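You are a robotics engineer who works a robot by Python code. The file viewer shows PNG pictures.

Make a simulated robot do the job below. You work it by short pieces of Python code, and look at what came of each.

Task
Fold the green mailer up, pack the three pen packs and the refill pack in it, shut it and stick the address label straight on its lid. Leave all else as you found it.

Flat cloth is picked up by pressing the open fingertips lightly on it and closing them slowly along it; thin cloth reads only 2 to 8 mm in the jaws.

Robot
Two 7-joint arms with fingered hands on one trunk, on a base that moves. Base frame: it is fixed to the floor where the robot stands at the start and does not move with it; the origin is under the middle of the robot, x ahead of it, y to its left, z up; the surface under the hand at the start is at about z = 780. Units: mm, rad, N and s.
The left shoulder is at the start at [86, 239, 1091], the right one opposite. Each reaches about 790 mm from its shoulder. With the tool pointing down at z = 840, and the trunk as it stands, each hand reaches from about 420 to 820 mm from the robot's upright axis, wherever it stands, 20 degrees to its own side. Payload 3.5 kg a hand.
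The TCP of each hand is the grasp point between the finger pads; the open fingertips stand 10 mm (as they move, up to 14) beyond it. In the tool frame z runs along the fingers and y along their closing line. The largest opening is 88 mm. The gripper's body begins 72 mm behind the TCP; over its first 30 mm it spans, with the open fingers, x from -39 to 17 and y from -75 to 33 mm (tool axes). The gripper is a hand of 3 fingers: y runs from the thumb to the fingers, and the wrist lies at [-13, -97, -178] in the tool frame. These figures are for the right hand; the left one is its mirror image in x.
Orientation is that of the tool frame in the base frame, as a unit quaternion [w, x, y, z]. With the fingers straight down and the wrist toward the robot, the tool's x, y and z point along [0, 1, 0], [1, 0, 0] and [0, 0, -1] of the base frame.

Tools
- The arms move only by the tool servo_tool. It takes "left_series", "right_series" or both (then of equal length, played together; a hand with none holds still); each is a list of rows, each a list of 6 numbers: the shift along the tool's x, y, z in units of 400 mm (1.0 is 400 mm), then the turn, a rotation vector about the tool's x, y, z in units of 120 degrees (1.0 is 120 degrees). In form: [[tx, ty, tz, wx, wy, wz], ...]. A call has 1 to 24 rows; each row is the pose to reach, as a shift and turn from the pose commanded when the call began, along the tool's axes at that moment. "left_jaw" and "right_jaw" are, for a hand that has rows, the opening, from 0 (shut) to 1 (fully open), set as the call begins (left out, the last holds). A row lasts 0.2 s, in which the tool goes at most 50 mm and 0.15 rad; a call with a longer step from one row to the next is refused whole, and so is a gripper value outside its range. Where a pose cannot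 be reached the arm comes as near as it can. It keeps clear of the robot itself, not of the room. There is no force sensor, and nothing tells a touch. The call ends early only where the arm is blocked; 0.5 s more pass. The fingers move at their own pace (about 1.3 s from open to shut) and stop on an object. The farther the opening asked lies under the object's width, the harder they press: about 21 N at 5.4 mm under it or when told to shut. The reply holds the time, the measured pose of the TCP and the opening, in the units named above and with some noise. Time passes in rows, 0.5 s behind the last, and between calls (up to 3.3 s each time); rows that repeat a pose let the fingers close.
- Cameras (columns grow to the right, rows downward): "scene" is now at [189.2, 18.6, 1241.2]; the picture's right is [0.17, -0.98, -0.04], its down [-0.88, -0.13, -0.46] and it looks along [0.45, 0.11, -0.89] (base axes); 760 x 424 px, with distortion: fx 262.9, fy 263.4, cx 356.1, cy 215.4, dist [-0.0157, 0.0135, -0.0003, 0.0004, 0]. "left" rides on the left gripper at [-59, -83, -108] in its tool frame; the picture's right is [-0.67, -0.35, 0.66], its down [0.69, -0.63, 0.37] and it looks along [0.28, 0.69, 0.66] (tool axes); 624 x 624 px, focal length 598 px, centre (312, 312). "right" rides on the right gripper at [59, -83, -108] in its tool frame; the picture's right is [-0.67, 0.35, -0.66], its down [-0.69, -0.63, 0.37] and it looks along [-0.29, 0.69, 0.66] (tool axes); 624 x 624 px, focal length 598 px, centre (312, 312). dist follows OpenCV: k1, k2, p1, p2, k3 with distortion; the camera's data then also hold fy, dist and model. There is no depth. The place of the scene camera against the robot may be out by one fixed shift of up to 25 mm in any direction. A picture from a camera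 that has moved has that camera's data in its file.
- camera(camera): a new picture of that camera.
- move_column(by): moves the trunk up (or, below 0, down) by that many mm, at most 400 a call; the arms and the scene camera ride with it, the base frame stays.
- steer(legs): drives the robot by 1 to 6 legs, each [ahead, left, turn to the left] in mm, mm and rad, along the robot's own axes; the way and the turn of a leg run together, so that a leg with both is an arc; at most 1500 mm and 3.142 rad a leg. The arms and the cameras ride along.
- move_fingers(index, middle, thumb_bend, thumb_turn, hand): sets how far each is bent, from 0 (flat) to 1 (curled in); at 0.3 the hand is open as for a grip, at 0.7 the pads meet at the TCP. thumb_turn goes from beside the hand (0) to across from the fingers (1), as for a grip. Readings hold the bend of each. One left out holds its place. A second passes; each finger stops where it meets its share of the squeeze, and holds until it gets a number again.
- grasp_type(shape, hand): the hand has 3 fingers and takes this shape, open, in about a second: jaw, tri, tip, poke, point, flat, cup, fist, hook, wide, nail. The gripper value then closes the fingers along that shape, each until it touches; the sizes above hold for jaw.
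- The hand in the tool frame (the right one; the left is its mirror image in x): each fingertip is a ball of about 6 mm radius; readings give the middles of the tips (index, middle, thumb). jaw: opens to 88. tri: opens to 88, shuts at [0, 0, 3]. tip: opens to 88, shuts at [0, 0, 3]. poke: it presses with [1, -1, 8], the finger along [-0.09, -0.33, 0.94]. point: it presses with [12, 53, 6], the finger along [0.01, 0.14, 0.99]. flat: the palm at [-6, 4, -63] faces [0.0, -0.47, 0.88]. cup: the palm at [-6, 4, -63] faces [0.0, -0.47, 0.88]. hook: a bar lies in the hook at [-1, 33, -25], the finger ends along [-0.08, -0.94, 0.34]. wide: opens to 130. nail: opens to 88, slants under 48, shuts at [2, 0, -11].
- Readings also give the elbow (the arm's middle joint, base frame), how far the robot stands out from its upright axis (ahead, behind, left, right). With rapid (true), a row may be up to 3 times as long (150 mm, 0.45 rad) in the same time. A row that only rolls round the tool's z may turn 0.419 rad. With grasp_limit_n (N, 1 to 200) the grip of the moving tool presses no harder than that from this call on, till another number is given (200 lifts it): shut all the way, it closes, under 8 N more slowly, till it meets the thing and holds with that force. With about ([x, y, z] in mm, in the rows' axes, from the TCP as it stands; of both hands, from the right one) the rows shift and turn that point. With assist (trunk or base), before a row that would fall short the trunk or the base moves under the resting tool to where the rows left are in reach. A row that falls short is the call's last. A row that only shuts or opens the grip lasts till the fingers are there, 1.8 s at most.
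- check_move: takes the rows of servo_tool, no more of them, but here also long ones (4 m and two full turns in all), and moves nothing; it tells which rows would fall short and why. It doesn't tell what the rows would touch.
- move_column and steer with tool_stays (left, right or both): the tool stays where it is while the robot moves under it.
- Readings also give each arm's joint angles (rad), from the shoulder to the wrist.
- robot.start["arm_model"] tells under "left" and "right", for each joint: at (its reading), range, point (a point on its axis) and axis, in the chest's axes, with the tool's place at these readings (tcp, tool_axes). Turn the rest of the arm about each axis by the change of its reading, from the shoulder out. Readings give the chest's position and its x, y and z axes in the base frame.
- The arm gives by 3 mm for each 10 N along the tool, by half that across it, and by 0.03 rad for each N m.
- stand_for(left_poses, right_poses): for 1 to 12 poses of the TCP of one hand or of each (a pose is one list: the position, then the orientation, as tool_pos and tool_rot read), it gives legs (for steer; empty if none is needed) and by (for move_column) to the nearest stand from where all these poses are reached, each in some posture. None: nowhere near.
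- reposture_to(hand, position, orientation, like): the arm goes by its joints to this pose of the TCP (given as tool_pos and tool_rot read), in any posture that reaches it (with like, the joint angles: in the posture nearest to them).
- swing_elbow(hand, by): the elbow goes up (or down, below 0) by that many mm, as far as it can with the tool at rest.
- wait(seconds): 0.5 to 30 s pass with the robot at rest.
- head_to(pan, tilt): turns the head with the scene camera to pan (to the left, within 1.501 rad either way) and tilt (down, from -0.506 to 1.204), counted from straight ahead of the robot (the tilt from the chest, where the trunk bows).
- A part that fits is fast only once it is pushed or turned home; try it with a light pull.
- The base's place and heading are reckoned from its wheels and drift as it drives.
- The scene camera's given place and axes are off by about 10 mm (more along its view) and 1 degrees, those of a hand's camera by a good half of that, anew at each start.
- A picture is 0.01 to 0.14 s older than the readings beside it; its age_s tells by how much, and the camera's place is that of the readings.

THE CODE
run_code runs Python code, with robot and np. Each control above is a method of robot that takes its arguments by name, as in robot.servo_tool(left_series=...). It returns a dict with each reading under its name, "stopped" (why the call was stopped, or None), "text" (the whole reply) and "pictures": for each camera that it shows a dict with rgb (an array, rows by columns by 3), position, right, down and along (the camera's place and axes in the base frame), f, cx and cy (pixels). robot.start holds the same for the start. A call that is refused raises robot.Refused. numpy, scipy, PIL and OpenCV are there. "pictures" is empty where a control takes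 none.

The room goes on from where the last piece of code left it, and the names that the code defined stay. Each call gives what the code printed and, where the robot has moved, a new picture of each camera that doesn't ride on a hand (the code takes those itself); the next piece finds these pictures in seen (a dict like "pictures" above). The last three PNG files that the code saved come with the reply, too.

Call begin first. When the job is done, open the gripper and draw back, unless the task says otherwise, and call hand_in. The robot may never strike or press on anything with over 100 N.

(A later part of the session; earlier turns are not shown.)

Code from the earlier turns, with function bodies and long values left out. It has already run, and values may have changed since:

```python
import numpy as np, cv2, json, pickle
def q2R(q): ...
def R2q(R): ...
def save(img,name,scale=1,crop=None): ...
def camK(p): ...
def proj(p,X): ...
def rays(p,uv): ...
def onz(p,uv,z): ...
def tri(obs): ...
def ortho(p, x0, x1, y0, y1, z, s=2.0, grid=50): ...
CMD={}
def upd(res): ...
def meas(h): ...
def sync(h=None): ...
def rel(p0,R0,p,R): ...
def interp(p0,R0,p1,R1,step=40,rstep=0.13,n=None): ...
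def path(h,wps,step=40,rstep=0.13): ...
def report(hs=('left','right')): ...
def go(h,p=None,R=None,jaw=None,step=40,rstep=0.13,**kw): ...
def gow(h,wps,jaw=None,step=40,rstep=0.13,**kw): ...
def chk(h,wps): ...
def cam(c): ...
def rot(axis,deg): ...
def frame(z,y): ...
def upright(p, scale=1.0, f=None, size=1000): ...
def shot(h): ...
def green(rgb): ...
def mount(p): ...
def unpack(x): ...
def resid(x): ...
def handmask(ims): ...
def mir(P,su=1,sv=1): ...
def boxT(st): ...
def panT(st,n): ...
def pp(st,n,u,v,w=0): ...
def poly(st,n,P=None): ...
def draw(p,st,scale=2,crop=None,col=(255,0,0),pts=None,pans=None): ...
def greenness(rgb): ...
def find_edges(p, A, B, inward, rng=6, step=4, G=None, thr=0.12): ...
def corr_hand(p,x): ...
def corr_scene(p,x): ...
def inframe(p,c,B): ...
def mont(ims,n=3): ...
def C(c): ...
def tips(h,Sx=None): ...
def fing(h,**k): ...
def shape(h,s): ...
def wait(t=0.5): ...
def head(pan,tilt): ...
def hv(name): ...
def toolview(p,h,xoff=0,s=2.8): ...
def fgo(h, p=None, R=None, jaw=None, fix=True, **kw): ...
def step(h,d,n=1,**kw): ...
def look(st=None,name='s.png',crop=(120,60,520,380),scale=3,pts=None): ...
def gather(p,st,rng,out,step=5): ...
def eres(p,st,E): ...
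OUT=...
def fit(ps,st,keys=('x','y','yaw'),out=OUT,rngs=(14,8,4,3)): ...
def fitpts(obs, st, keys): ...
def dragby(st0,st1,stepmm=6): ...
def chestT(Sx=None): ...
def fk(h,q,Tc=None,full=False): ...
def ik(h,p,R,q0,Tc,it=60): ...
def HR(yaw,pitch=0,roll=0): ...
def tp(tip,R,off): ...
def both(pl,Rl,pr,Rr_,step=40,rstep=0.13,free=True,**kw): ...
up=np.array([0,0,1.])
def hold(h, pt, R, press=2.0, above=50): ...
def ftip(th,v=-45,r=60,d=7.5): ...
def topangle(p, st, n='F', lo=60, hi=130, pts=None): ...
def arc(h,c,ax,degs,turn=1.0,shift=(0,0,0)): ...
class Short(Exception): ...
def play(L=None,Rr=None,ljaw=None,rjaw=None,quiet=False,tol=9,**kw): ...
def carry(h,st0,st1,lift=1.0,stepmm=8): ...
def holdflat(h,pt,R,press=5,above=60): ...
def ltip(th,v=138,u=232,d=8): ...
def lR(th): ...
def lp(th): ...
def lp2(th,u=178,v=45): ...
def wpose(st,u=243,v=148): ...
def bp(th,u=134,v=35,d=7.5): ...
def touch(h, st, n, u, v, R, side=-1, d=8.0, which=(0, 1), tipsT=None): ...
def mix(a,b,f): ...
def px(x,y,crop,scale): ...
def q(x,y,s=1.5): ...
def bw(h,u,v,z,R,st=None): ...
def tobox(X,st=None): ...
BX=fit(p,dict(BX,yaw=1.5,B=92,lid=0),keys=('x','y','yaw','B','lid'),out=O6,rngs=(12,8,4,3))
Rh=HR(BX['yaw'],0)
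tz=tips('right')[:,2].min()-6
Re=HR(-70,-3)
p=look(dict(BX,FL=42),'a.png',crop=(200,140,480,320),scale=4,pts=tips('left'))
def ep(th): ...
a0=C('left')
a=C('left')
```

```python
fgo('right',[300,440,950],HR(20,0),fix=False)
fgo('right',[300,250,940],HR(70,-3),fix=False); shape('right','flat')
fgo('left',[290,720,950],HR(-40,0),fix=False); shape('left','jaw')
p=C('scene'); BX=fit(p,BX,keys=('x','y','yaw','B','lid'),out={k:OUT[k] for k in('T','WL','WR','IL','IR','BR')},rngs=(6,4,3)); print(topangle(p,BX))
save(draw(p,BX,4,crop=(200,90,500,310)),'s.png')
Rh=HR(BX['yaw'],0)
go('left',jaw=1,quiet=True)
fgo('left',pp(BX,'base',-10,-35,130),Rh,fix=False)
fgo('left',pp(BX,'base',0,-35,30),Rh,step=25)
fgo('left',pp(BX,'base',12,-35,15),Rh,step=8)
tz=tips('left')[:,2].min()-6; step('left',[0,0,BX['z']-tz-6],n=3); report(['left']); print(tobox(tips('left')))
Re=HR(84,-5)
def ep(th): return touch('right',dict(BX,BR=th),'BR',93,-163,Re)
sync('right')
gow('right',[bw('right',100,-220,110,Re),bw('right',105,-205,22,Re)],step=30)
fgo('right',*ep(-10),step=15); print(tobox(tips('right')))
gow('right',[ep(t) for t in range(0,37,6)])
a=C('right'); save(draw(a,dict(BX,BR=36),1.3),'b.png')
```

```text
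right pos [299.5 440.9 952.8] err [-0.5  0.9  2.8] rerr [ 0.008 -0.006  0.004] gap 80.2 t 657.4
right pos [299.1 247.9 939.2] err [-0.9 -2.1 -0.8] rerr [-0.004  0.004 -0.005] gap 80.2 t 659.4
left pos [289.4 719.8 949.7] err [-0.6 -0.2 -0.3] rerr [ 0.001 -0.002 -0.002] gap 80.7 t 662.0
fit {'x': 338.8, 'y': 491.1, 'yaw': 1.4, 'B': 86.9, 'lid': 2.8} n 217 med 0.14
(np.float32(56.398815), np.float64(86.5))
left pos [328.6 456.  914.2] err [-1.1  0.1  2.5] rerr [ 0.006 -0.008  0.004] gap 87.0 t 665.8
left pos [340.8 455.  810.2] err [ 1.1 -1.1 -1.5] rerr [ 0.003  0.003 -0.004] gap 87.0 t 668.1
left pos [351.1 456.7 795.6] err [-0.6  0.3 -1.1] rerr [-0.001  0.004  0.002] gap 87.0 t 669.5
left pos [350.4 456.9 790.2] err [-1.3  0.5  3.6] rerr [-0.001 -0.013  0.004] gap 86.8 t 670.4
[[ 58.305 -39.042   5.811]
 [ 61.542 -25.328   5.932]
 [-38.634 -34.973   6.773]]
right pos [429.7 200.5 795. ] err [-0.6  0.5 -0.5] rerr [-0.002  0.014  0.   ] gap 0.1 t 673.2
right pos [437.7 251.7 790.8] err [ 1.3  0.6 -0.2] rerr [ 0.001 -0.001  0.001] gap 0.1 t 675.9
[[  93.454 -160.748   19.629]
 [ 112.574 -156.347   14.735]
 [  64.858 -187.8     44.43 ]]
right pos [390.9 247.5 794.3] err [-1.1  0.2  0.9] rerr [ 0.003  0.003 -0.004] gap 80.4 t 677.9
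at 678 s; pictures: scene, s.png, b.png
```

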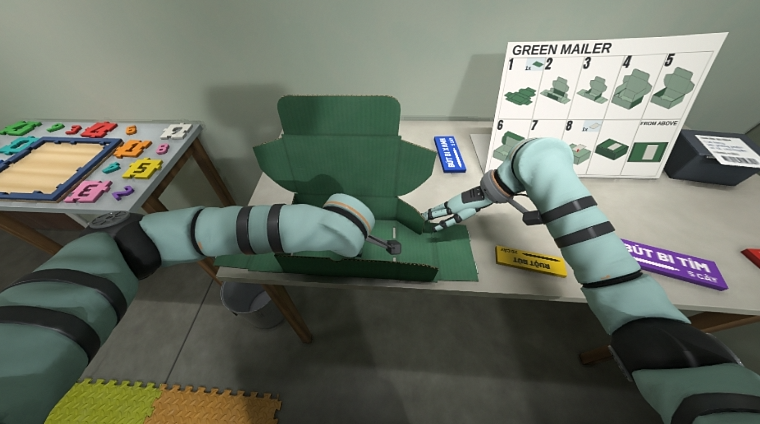

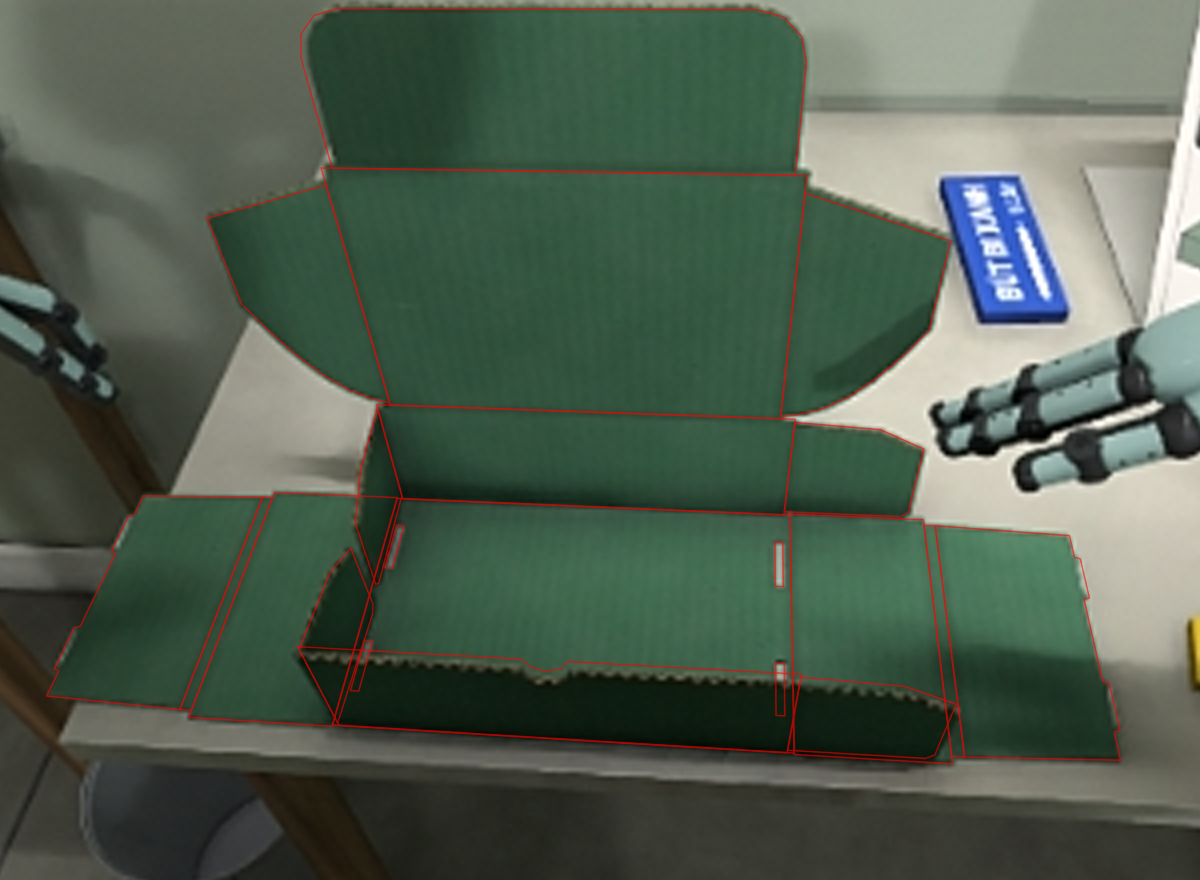

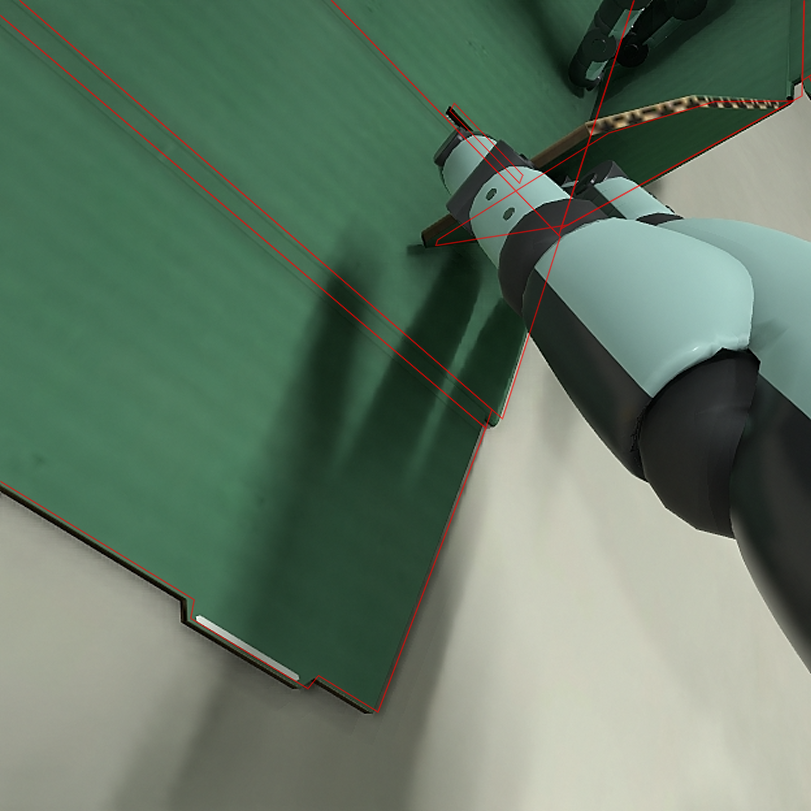

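```python
BX['F']=86.5
def ep(th): return touch('right',dict(BX,BR=th),'BR',93,-161,Re)
gow('right',[ep(t) for t in list(range(42,121,6))+[121]]); wait(7)
gow('right',[ep(t) for t in range(114,65,-8)])
step('right',[-40,-55,90],n=4)
step('left',[-3,0,14],n=2)
fgo('left',pp(BX,'base',-12.5,-25,15),Rh,step=8)
tz=tips('left')[:,2].min()-6; step('left',[0,0,BX['z']-tz-6],n=3); report(['left']); print(tobox(tips('left')))
Re=HR(73,-3)
def ep(th): return touch('right',dict(BX,FR=th),'FR',-93,-160,HR(73+22*min(1,max(0,(th-42)/50)),-3))
sync('right')
gow('right',[bw('right',-50,-225,130,Re),bw('right',-105,-215,110,Re),bw('right',-110,-190,22,Re)],step=30)
fgo('right',*ep(-10),step=15); print(tobox(tips('right')))
gow('right',[ep(t) for t in range(0,43,6)])
a=C('right'); save(draw(a,dict(BX,BR=92,FR=42),1.3),'b.png')
```

```text
right pos [360.4 308.7 793.7] err [1.1 0.4 1.1] rerr [ 0.003  0.003 -0.002] gap 0.2 t 683.6
right pos [365.2 270.2 795.3] err [-1.9  2.   1.2] rerr [ 0.005 -0.003  0.005] gap 0.2 t 692.6
left pos [326.9 465.6 796.7] err [-0.  -0.2  0. ] rerr [0.    0.    0.002] gap 80.8 t 696.4
left pos [326.8 464.3 790.9] err [-0.1 -1.5  5.8] rerr [-0.001 -0.021 -0.007] gap 79.8 t 697.6
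[[ 35.247 -32.022   7.124]
 [ 37.831 -18.139   7.655]
 [-63.549 -25.943   7.721]]
right pos [197.2 215.9 792.2] err [-1.4  0.5 -0.2] rerr [ 0.002  0.002 -0.009] gap 0.2 t 700.1
right pos [217.  252.3 786. ] err [ 0.3  0.7 -0.4] rerr [0.002 0.002 0.005] gap 0.2 t 701.9
[[-111.513 -158.18    17.33 ]
 [ -90.881 -152.63    16.388]
 [-145.535 -178.87    41.468]]
right pos [262.6 250.2 789.6] err [1.3 0.8 0.5] rerr [-0.002  0.003  0.009] gap 0.2 t 704.0
at 704 s; pictures: scene, b.png
```

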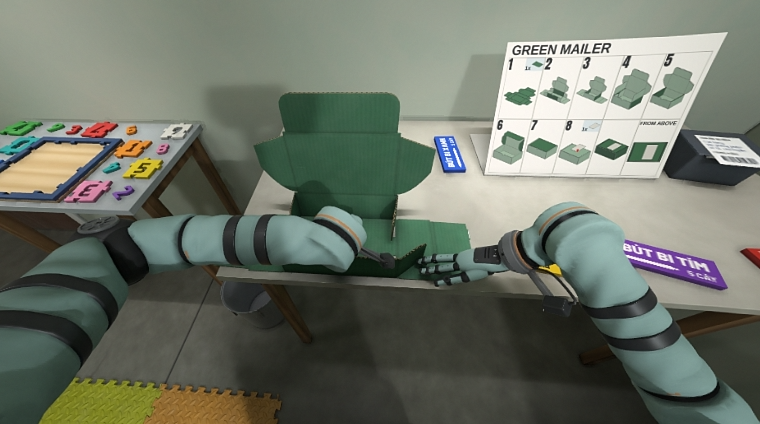

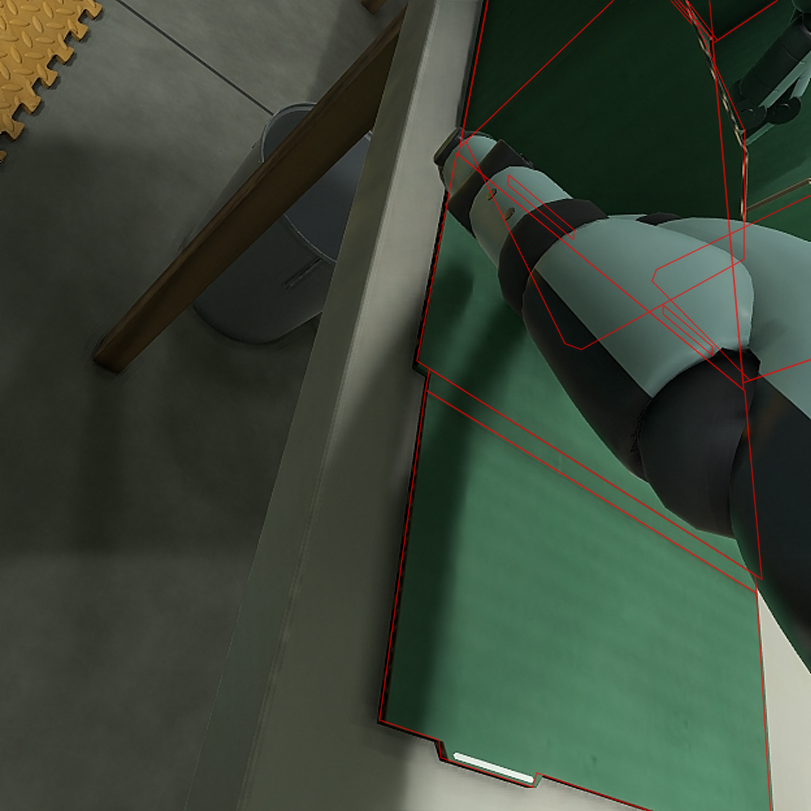

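```python
gow('right',[ep(t) for t in list(range(48,121,6))+[121]]); wait(7)
gow('right',[ep(t) for t in range(114,65,-8)])
step('right',[10,-70,110],n=4)
step('left',[4,0,130],n=6)
both([290,740,950],HR(-70,5),[290,240,950],HR(70,5)); wait(0.5)
BX.update(BR=92,FR=92)
p=C('scene'); a=C('left'); b=C('right')
BX=fit(p,BX,keys=('x','y','yaw','B','lid'),out={k:OUT[k] for k in('T','WL','WR','IL','IR')},rngs=(6,4,3)); print(topangle(p,BX))
save(draw(p,BX,4,crop=(200,90,500,310)),'s.png')
save(np.hstack([draw(a,BX,1.4),draw(b,BX,1.4)]),'b.png')
```

```text
right pos [318.9 312.4 792.2] err [ 1.5 -0.1  0.5] rerr [ 0.001 -0.006  0.001] gap 0.2 t 709.5
right pos [297.1 263.8 788.3] err [0.4 0.8 1.3] rerr [ 0.    -0.003  0.   ] gap 80.8 t 718.9
left pos [291.3 739.7 948.3] err [ 1.3 -0.3 -1.7] rerr [0.004 0.002 0.001] gap 84.7 t 724.8
right pos [291.  239.7 949.3] err [ 1.  -0.3 -0.7] rerr [0.003 0.003 0.001] gap 80.8 t 724.8
fit {'x': 339.0, 'y': 491.1, 'yaw': 1.6, 'B': 84.7, 'lid': 4.2} n 206 med 0.16
(np.float32(53.072304), np.float64(82.0))
at 725 s; pictures: scene, s.png, b.png
```

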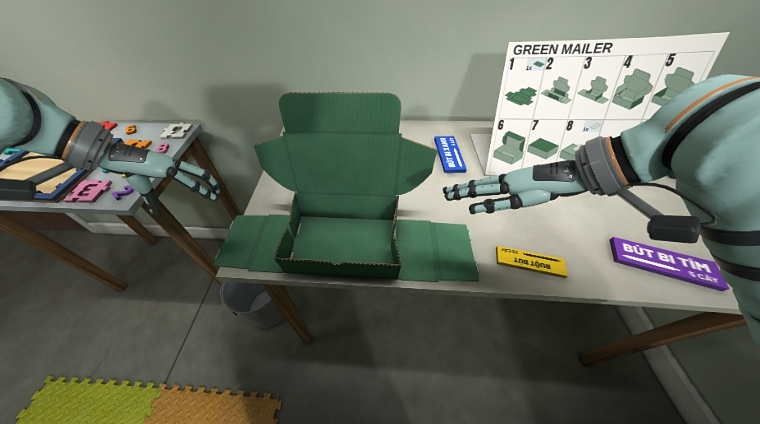

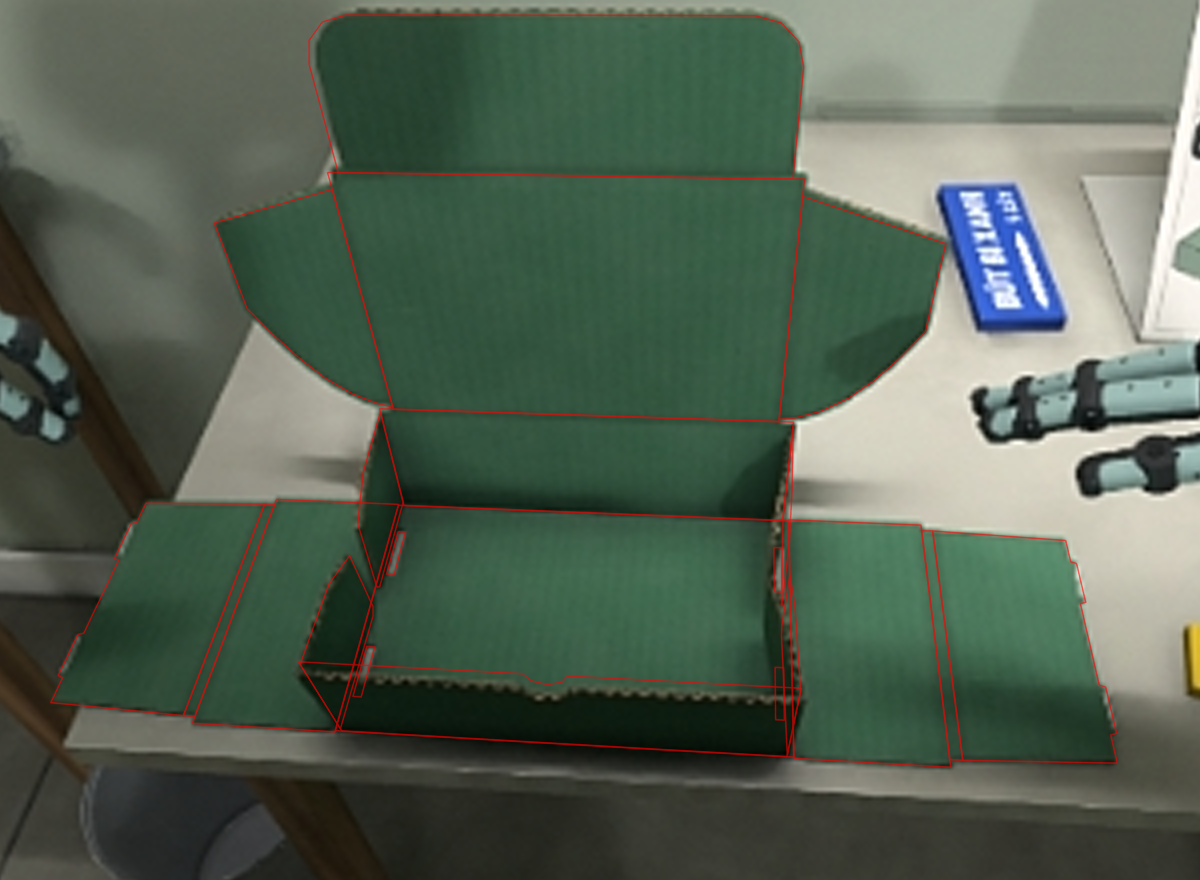

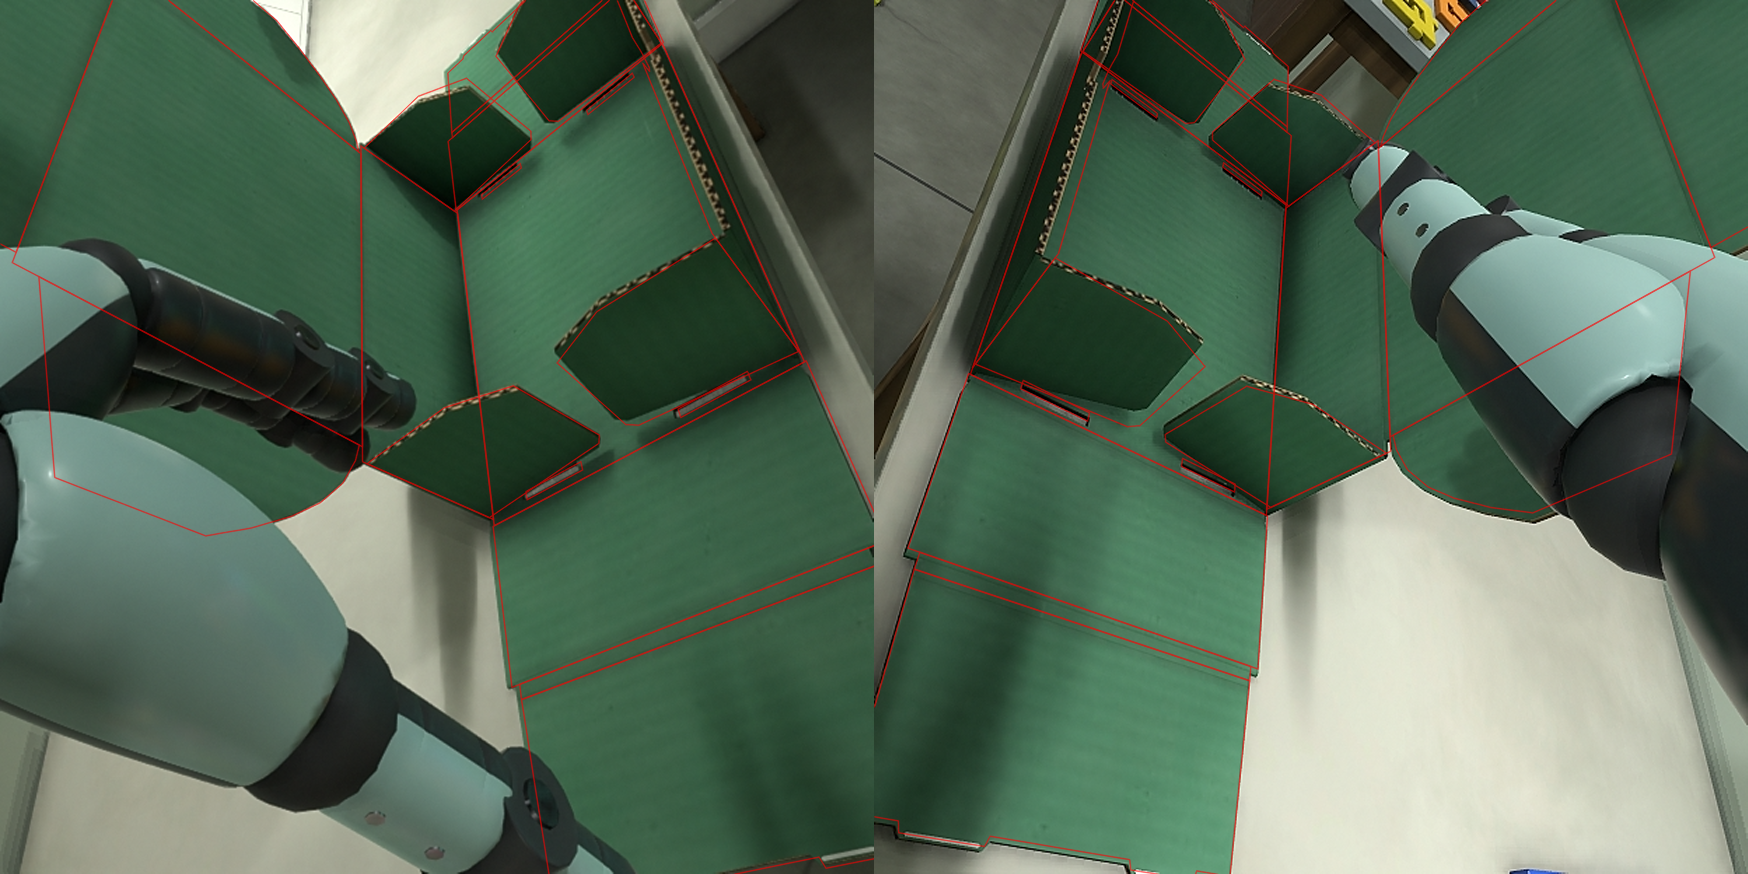

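```python
BX.update(F=82,BL=92,FL=93,BR=93,FR=97)
shape('right','jaw')
Rp=HR(BX['yaw'],4)
g=pp(BX,'F',-122,-45,-1)
fgo('right',g+up*85,Rp,jaw=0.5)
fgo('right',g,Rp,step=15)
go('right',jaw=0,grasp_limit_n=20); wait(0.5)
BT=dict(BX,x=297,y=489,yaw=1.2); carry('right',BX,BT,lift=0.8,stepmm=6)
step('right',[0,0,0.7]); go('right',jaw=0.4); step('right',[0,0,90],n=4)
fgo('right',[290,250,950],HR(80,0),jaw=1,fix=False)
shape('left','flat')
p=C('scene')
BX=fit(p,BT,keys=('x','y','yaw','B','lid'),out={k:OUT[k] for k in('T','WL','WR','IL','IR')},rngs=(8,6,4,3)); print(topangle(p,BX))
save(draw(p,BX,4,crop=(200,90,500,330)),'s.png')
save(ortho(p,200,400,150,800,780,2.3),'o.png')
```

```text
right pos [257.4 443.2 914.6] err [-0.9 -0.6  0.8] rerr [ 0.002 -0.001  0.002] gap 44.2 t 729.4
right pos [257.5 445.5 830.5] err [-0.8  1.7  1.7] rerr [ 0.001  0.    -0.006] gap 44.3 t 731.6
right pos [257.6 445.7 830.8] err [-0.7  1.9  2. ] rerr [ 0.001  0.    -0.006] gap 0.0 t 733.9
right pos [214.9 442.6 830.2] err [-1.1  0.3  1.4] rerr [ 0.002 -0.001  0.   ] gap 0.0 t 736.3
right pos [216.  442.8 831.6] err [-0.   0.5  2.1] rerr [0.001 0.    0.   ] gap 34.9 t 738.5
right pos [290.5 249.3 949.4] err [ 0.5 -0.7 -0.6] rerr [ 0.004  0.002 -0.002] gap 82.1 t 743.3
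fit {'x': 289.6, 'y': 490.2, 'yaw': 2.4, 'B': 85.7, 'lid': 2.8} n 206 med 0.16
(np.float32(39.09925), np.float64(85.0))
at 744 s; pictures: scene, s.png, o.png
```

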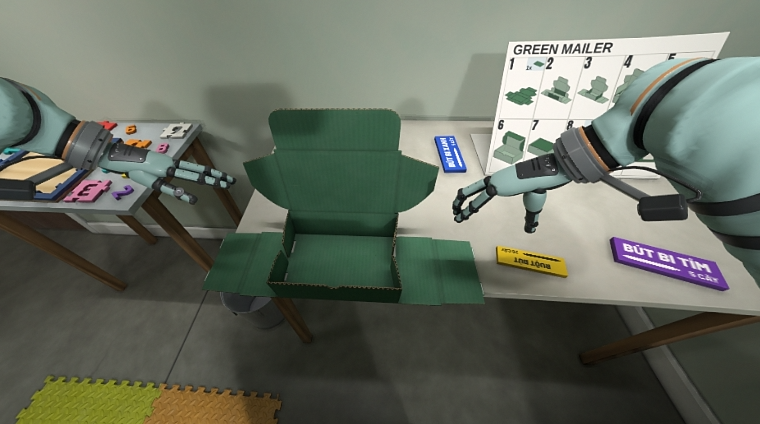

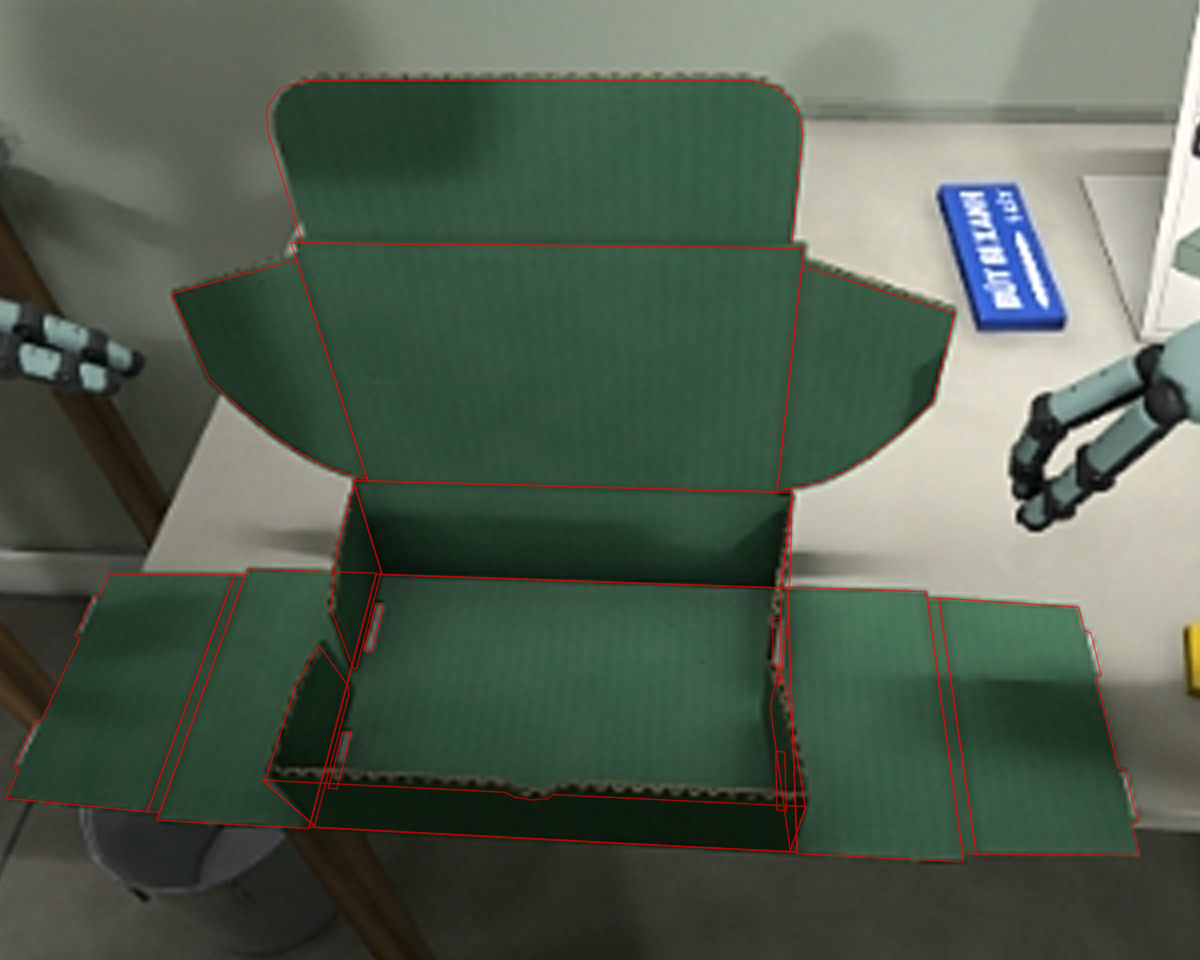

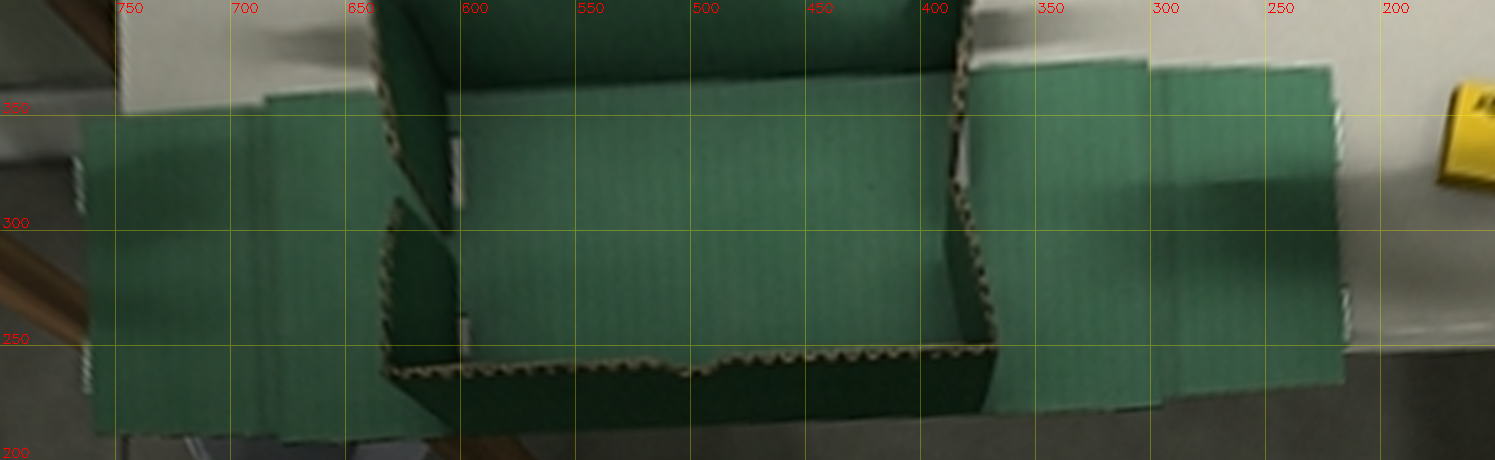

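```python
BX['F']=85
Rh=HR(84,0)
fgo('right',pp(BX,'base',10,-35,140),Rh,fix=False)
hold('right',pp(BX,'base',10,-35),Rh,press=5,above=50)
def sp(th,h='left'):
    sg=1 if h=='left' else -1; n='SL' if h=='left' else 'SR'
    f=min(1,max(0,(th-8)/45)); g=min(1,max(0,(th-15)/45))
    return touch(h,dict(BX,**{n:th}),n,-60+50*g,sg*176,HR(BX['yaw']-sg*(37+51*f),22-10*f),d=9)
P,R=sp(0)
sync('left')
gow('left',[(P+[-45,30,130],R),(P+[-45,30,-12],R)],step=30)
fgo('left',P+[0,0,-10],R,step=15); print(tobox(tips('left')),tips('left'))
gow('left',[sp(t) for t in range(0,51,4)])
p=look(dict(BX,SL=48),'a.png',crop=(170,90,470,330),scale=4,pts=tips('left'))
```

```text
right pos [298.  456.3 921.1] err [-3.1  0.6 -0.6] rerr [-0.002 -0.002  0.005] gap 82.1 t 746.6
right pos [300.5 456.1 833.5] err [-0.6  0.4  1.8] rerr [-0.002  0.004 -0.003] gap 82.1 t 747.7
right pos [301.7 454.8 797.8] err [ 0.6 -0.9  0.1] rerr [-0.002 -0.002  0.007] gap 82.1 t 749.7
right pos [302.9 452.5 790.2] err [ 1.8 -3.2  3.5] rerr [ 0.018 -0.007 -0.001] gap 81.9 t 750.8
left pos [118.2 735.8 708.2] err [-0.2  0.6 -2.9] rerr [0.003 0.002 0.005] gap 80.6 t 754.5
left pos [163.8 705.6 713.6] err [0.4 0.4 0.5] rerr [0.001 0.003 0.003] gap 80.6 t 756.0
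[[ -67.682  172.507  -18.726]
 [ -49.925  181.45   -20.146]
 [-113.792  176.167  -14.134]] [[214.836 659.763 762.974]
 [232.206 669.436 761.554]
 [168.613 661.506 767.566]]
left pos [246.6 731.2 783.7] err [0.8 0.6 1.2] rerr [-0.004  0.    -0.01 ] gap 80.6 t 759.2
at 759 s; pictures: scene, a.png
```

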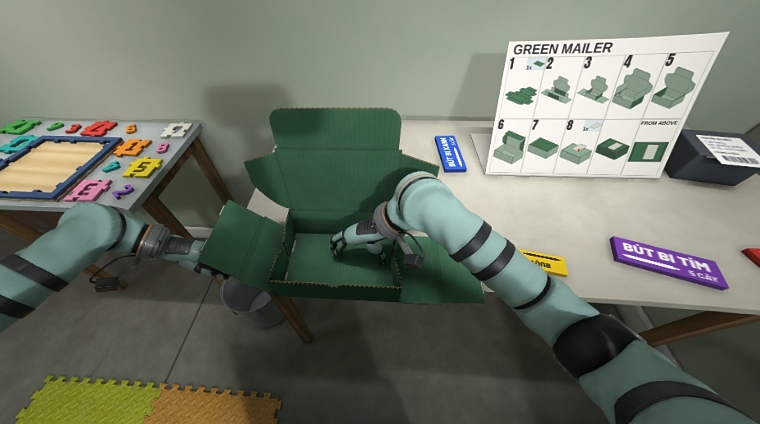

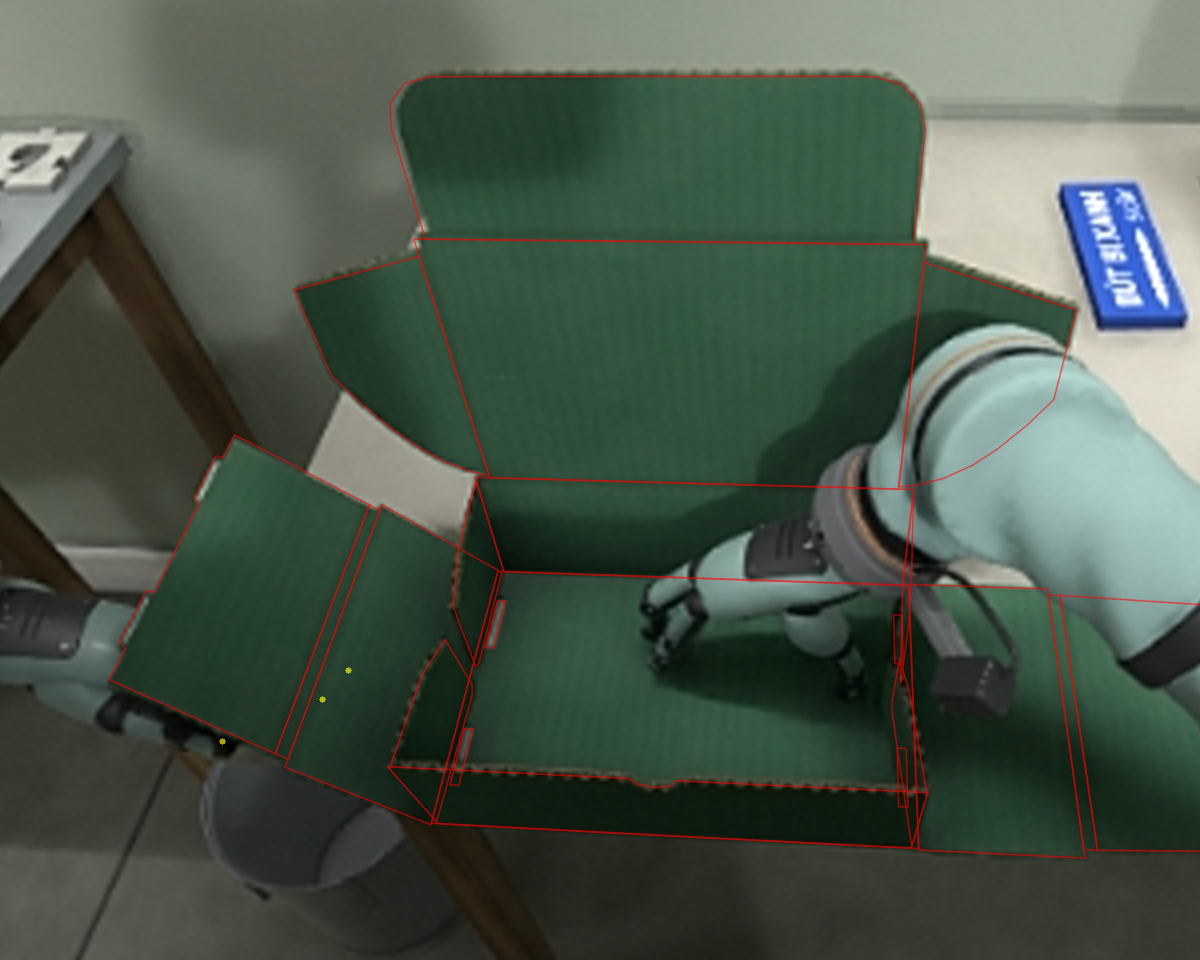

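```python
gow('left',[sp(t) for t in list(range(52,89,4))+[90]])
wait(8)
p=look(dict(BX,SL=90),'a.png',crop=(200,90,480,330),scale=4,pts=tips('left'))
b=C('right'); save(draw(b,dict(BX,SL=90),1.5),'b.png'); report(); print(tobox(tips('left')))
```

```text
left pos [269.5 697.5 806.8] err [0.3 1.  0.4] rerr [-0.005  0.001 -0.008] gap 0.0 t 764.0
left pos [268.9 697.1 808.5] err [-0.3  0.6  2.1] rerr [-0.005  0.001 -0.008] gap 0.0 t 772.0
right pos [302.  454.5 792. ] err [ 0.9 -1.2  5.3] rerr [ 0.026 -0.005  0.003] gap 76.2 t 772.0
[[-19.464 132.583  64.176]
 [ -0.657 124.928  61.015]
 [-44.738 169.218  75.224]]
at 773 s; pictures: scene, a.png, b.png
```

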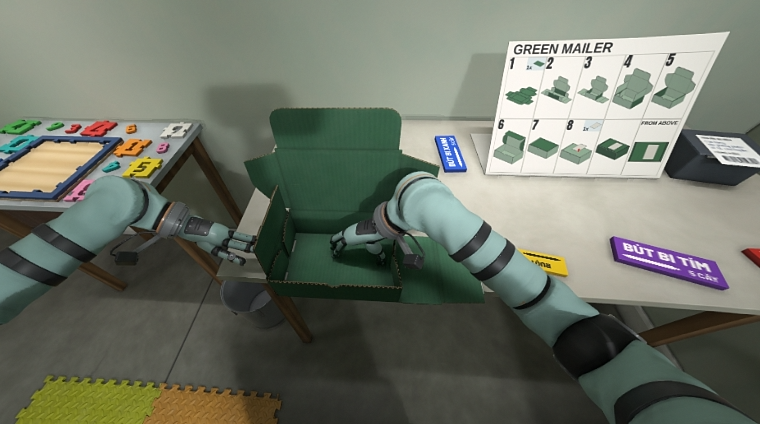

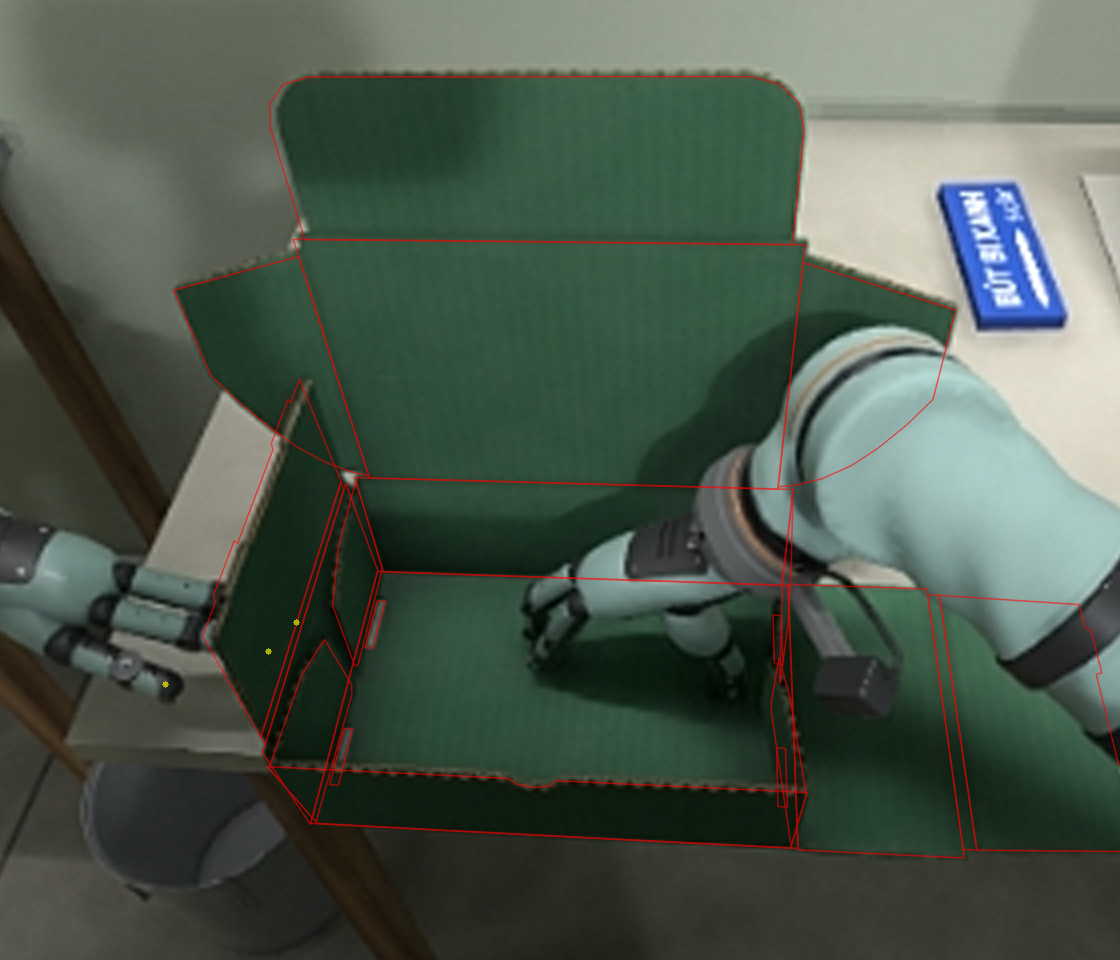

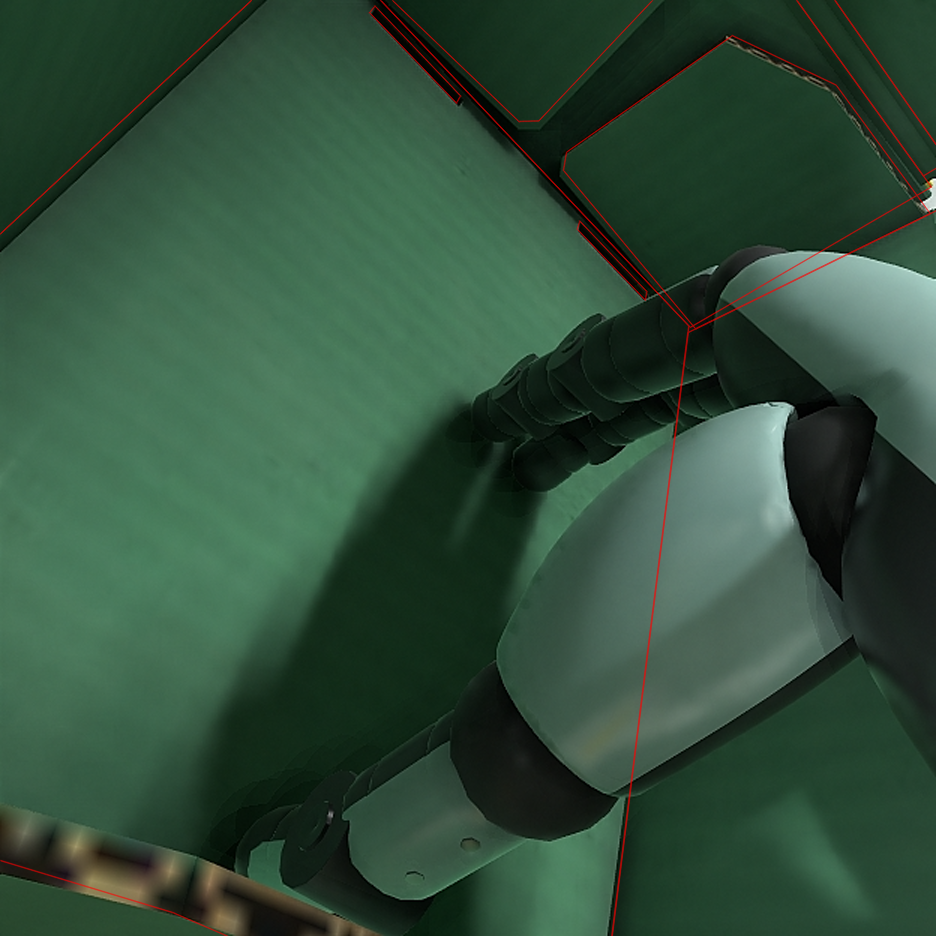

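```python
BX['SL']=90
def rp(ph,h='left',r=52,split=0.5):
    sg=1 if h=='left' else -1; s='L' if h=='left' else 'R'
    pit=12-34*min(1,max(0,(ph-30)/100))
    return touch(h,dict(BX,**{'S'+s:90,'T'+s:ph*split,'I'+s:ph*(1-split)}),'I'+s,2,sg*(197.5+r),HR(BX['yaw']-sg*90,pit),d=8)
P,R=rp(0)
gow('left',[(CMD['left'][0]+[0,10,0],None),(P+[0,14,0],R)],step=15)
gow('left',[rp(t) for t in range(0,61,6)])
b0=C('right')
gow('left',[rp(t) for t in range(66,97,6)])
st=dict(BX,TL=48,IL=48)
p=look(st,'a.png',crop=(200,90,480,330),scale=4,pts=tips('left'))
b=C('right'); save(np.hstack([draw(b0,dict(BX,TL=30,IL=30),1.3),draw(b,st,1.3)]),'b.png'); report()
```

```text
left pos [284.6 710.4 880.8] err [ 1.5 -0.5  0.7] rerr [-0.003 -0.004 -0.003] gap 0.0 t 777.4
left pos [287.9 647.9 879.2] err [2.7 0.2 1.1] rerr [-0.009 -0.002 -0.008] gap 0.0 t 780.3
left pos [287.2 635.3 865.1] err [1.5 0.3 1. ] rerr [-0.004 -0.002 -0.002] gap 0.0 t 782.2
left pos [287.2 635.3 865.1] err [1.5 0.3 1. ] rerr [-0.004 -0.002 -0.002] gap 0.0 t 782.2
right pos [302.  454.8 791.7] err [ 0.9 -0.9  5. ] rerr [ 0.024 -0.005  0.003] gap 76.4 t 782.2
at 783 s; pictures: scene, a.png, b.png
```

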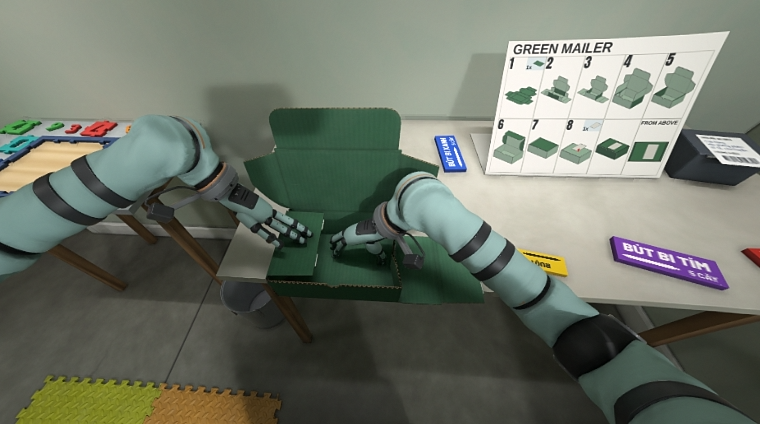

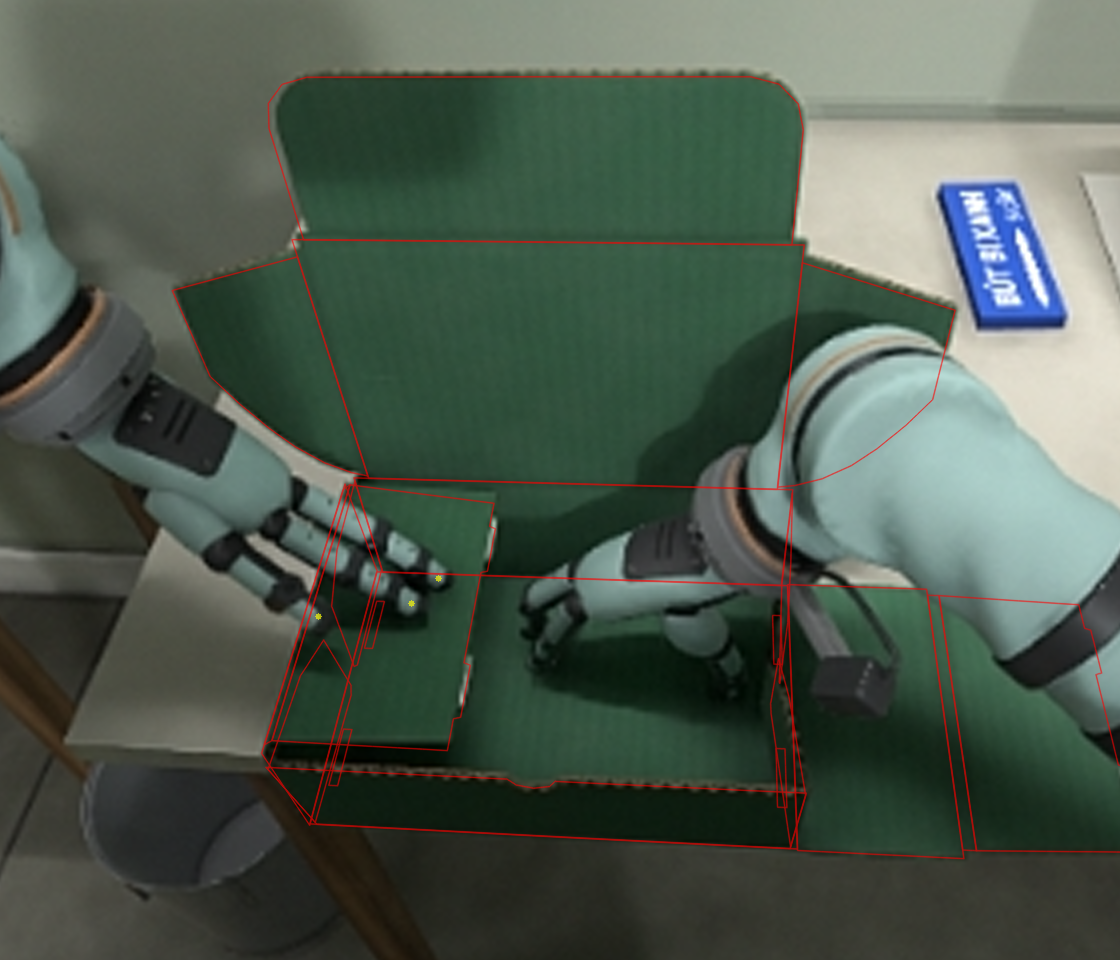

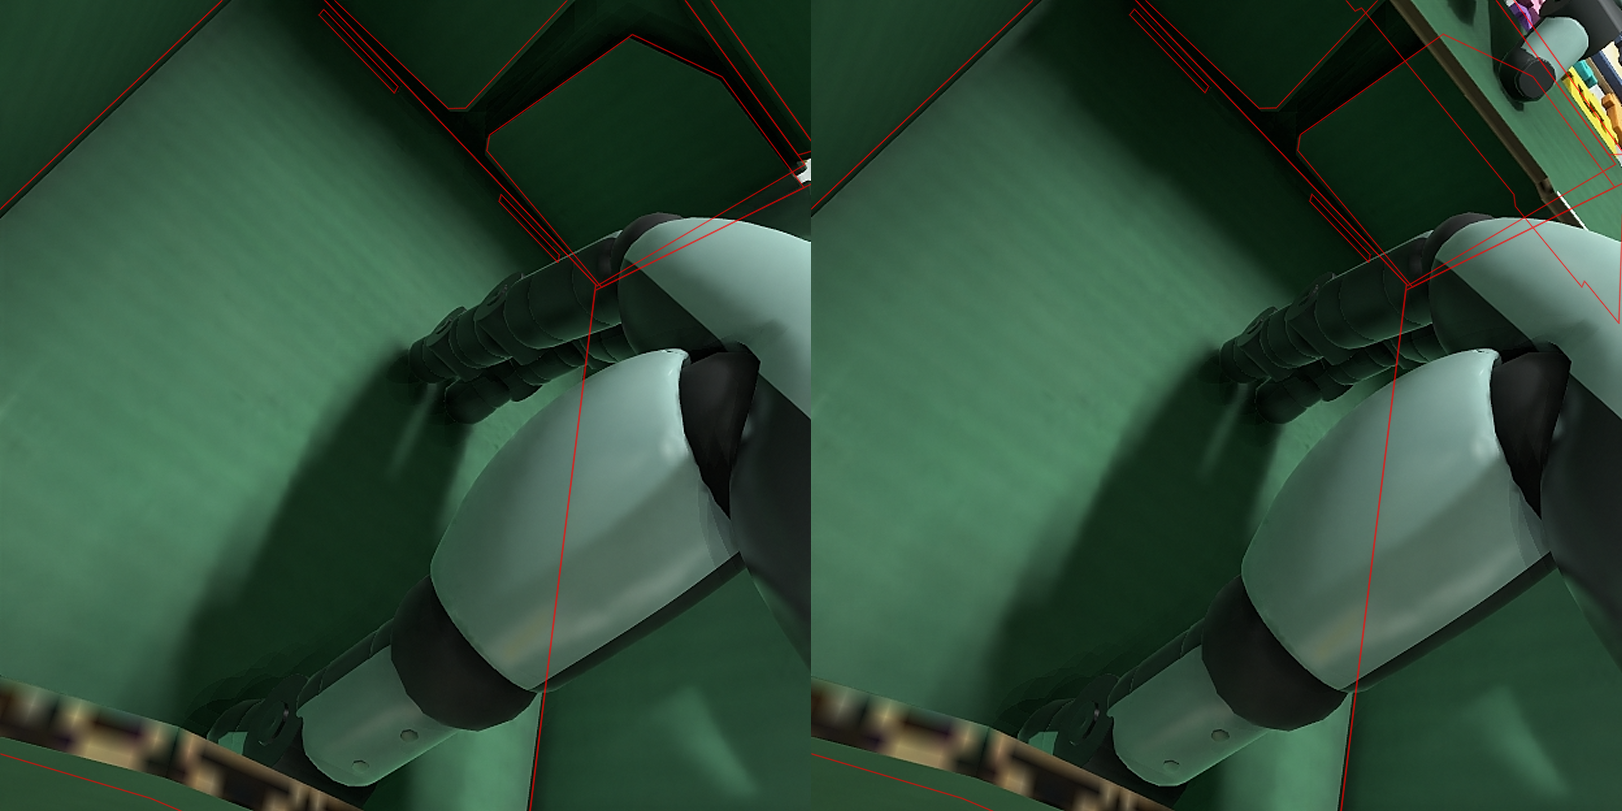

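```python
def rp(ph,h='left',r=52,split=0.5):
    sg=1 if h=='left' else -1; s='L' if h=='left' else 'R'
    pit=12-34*min(1,max(0,(ph-30)/100))-8*min(1,max(0,(ph-125)/15))
    return touch(h,dict(BX,**{'S'+s:90,'T'+s:ph*split,'I'+s:ph*(1-split)}),'I'+s,2,sg*(197.5+r),HR(BX['yaw']-sg*90,pit),d=8)
gow('left',[rp(t) for t in range(102,143,5)])
st=dict(BX,TL=70,IL=70)
b0=C('right'); wait(8)
p=look(st,'a.png',crop=(200,90,480,330),scale=4,pts=tips('left'))
gow('left',[rp(t) for t in range(135,85,-8)])
step('left',[0,20,50],n=3); wait(0.5)
b=C('right'); save(np.hstack([draw(b0,st,1.3),draw(b,dict(BX,TL=56,IL=56),1.3)]),'b.png')
p=look(dict(BX,SL=80,TL=56,IL=56),'s.png',crop=(200,90,480,330),scale=4)
```

```text
left pos [287.1 644.6 851.5] err [ 1.4 -0.5  1.8] rerr [-0.01   0.    -0.004] gap 0.0 t 787.2
left pos [285.7 637.2 869.4] err [-0.   0.2  1.1] rerr [-0.005 -0.006 -0.008] gap 0.0 t 798.0
at 801 s; pictures: scene, a.png, b.png, s.png
```

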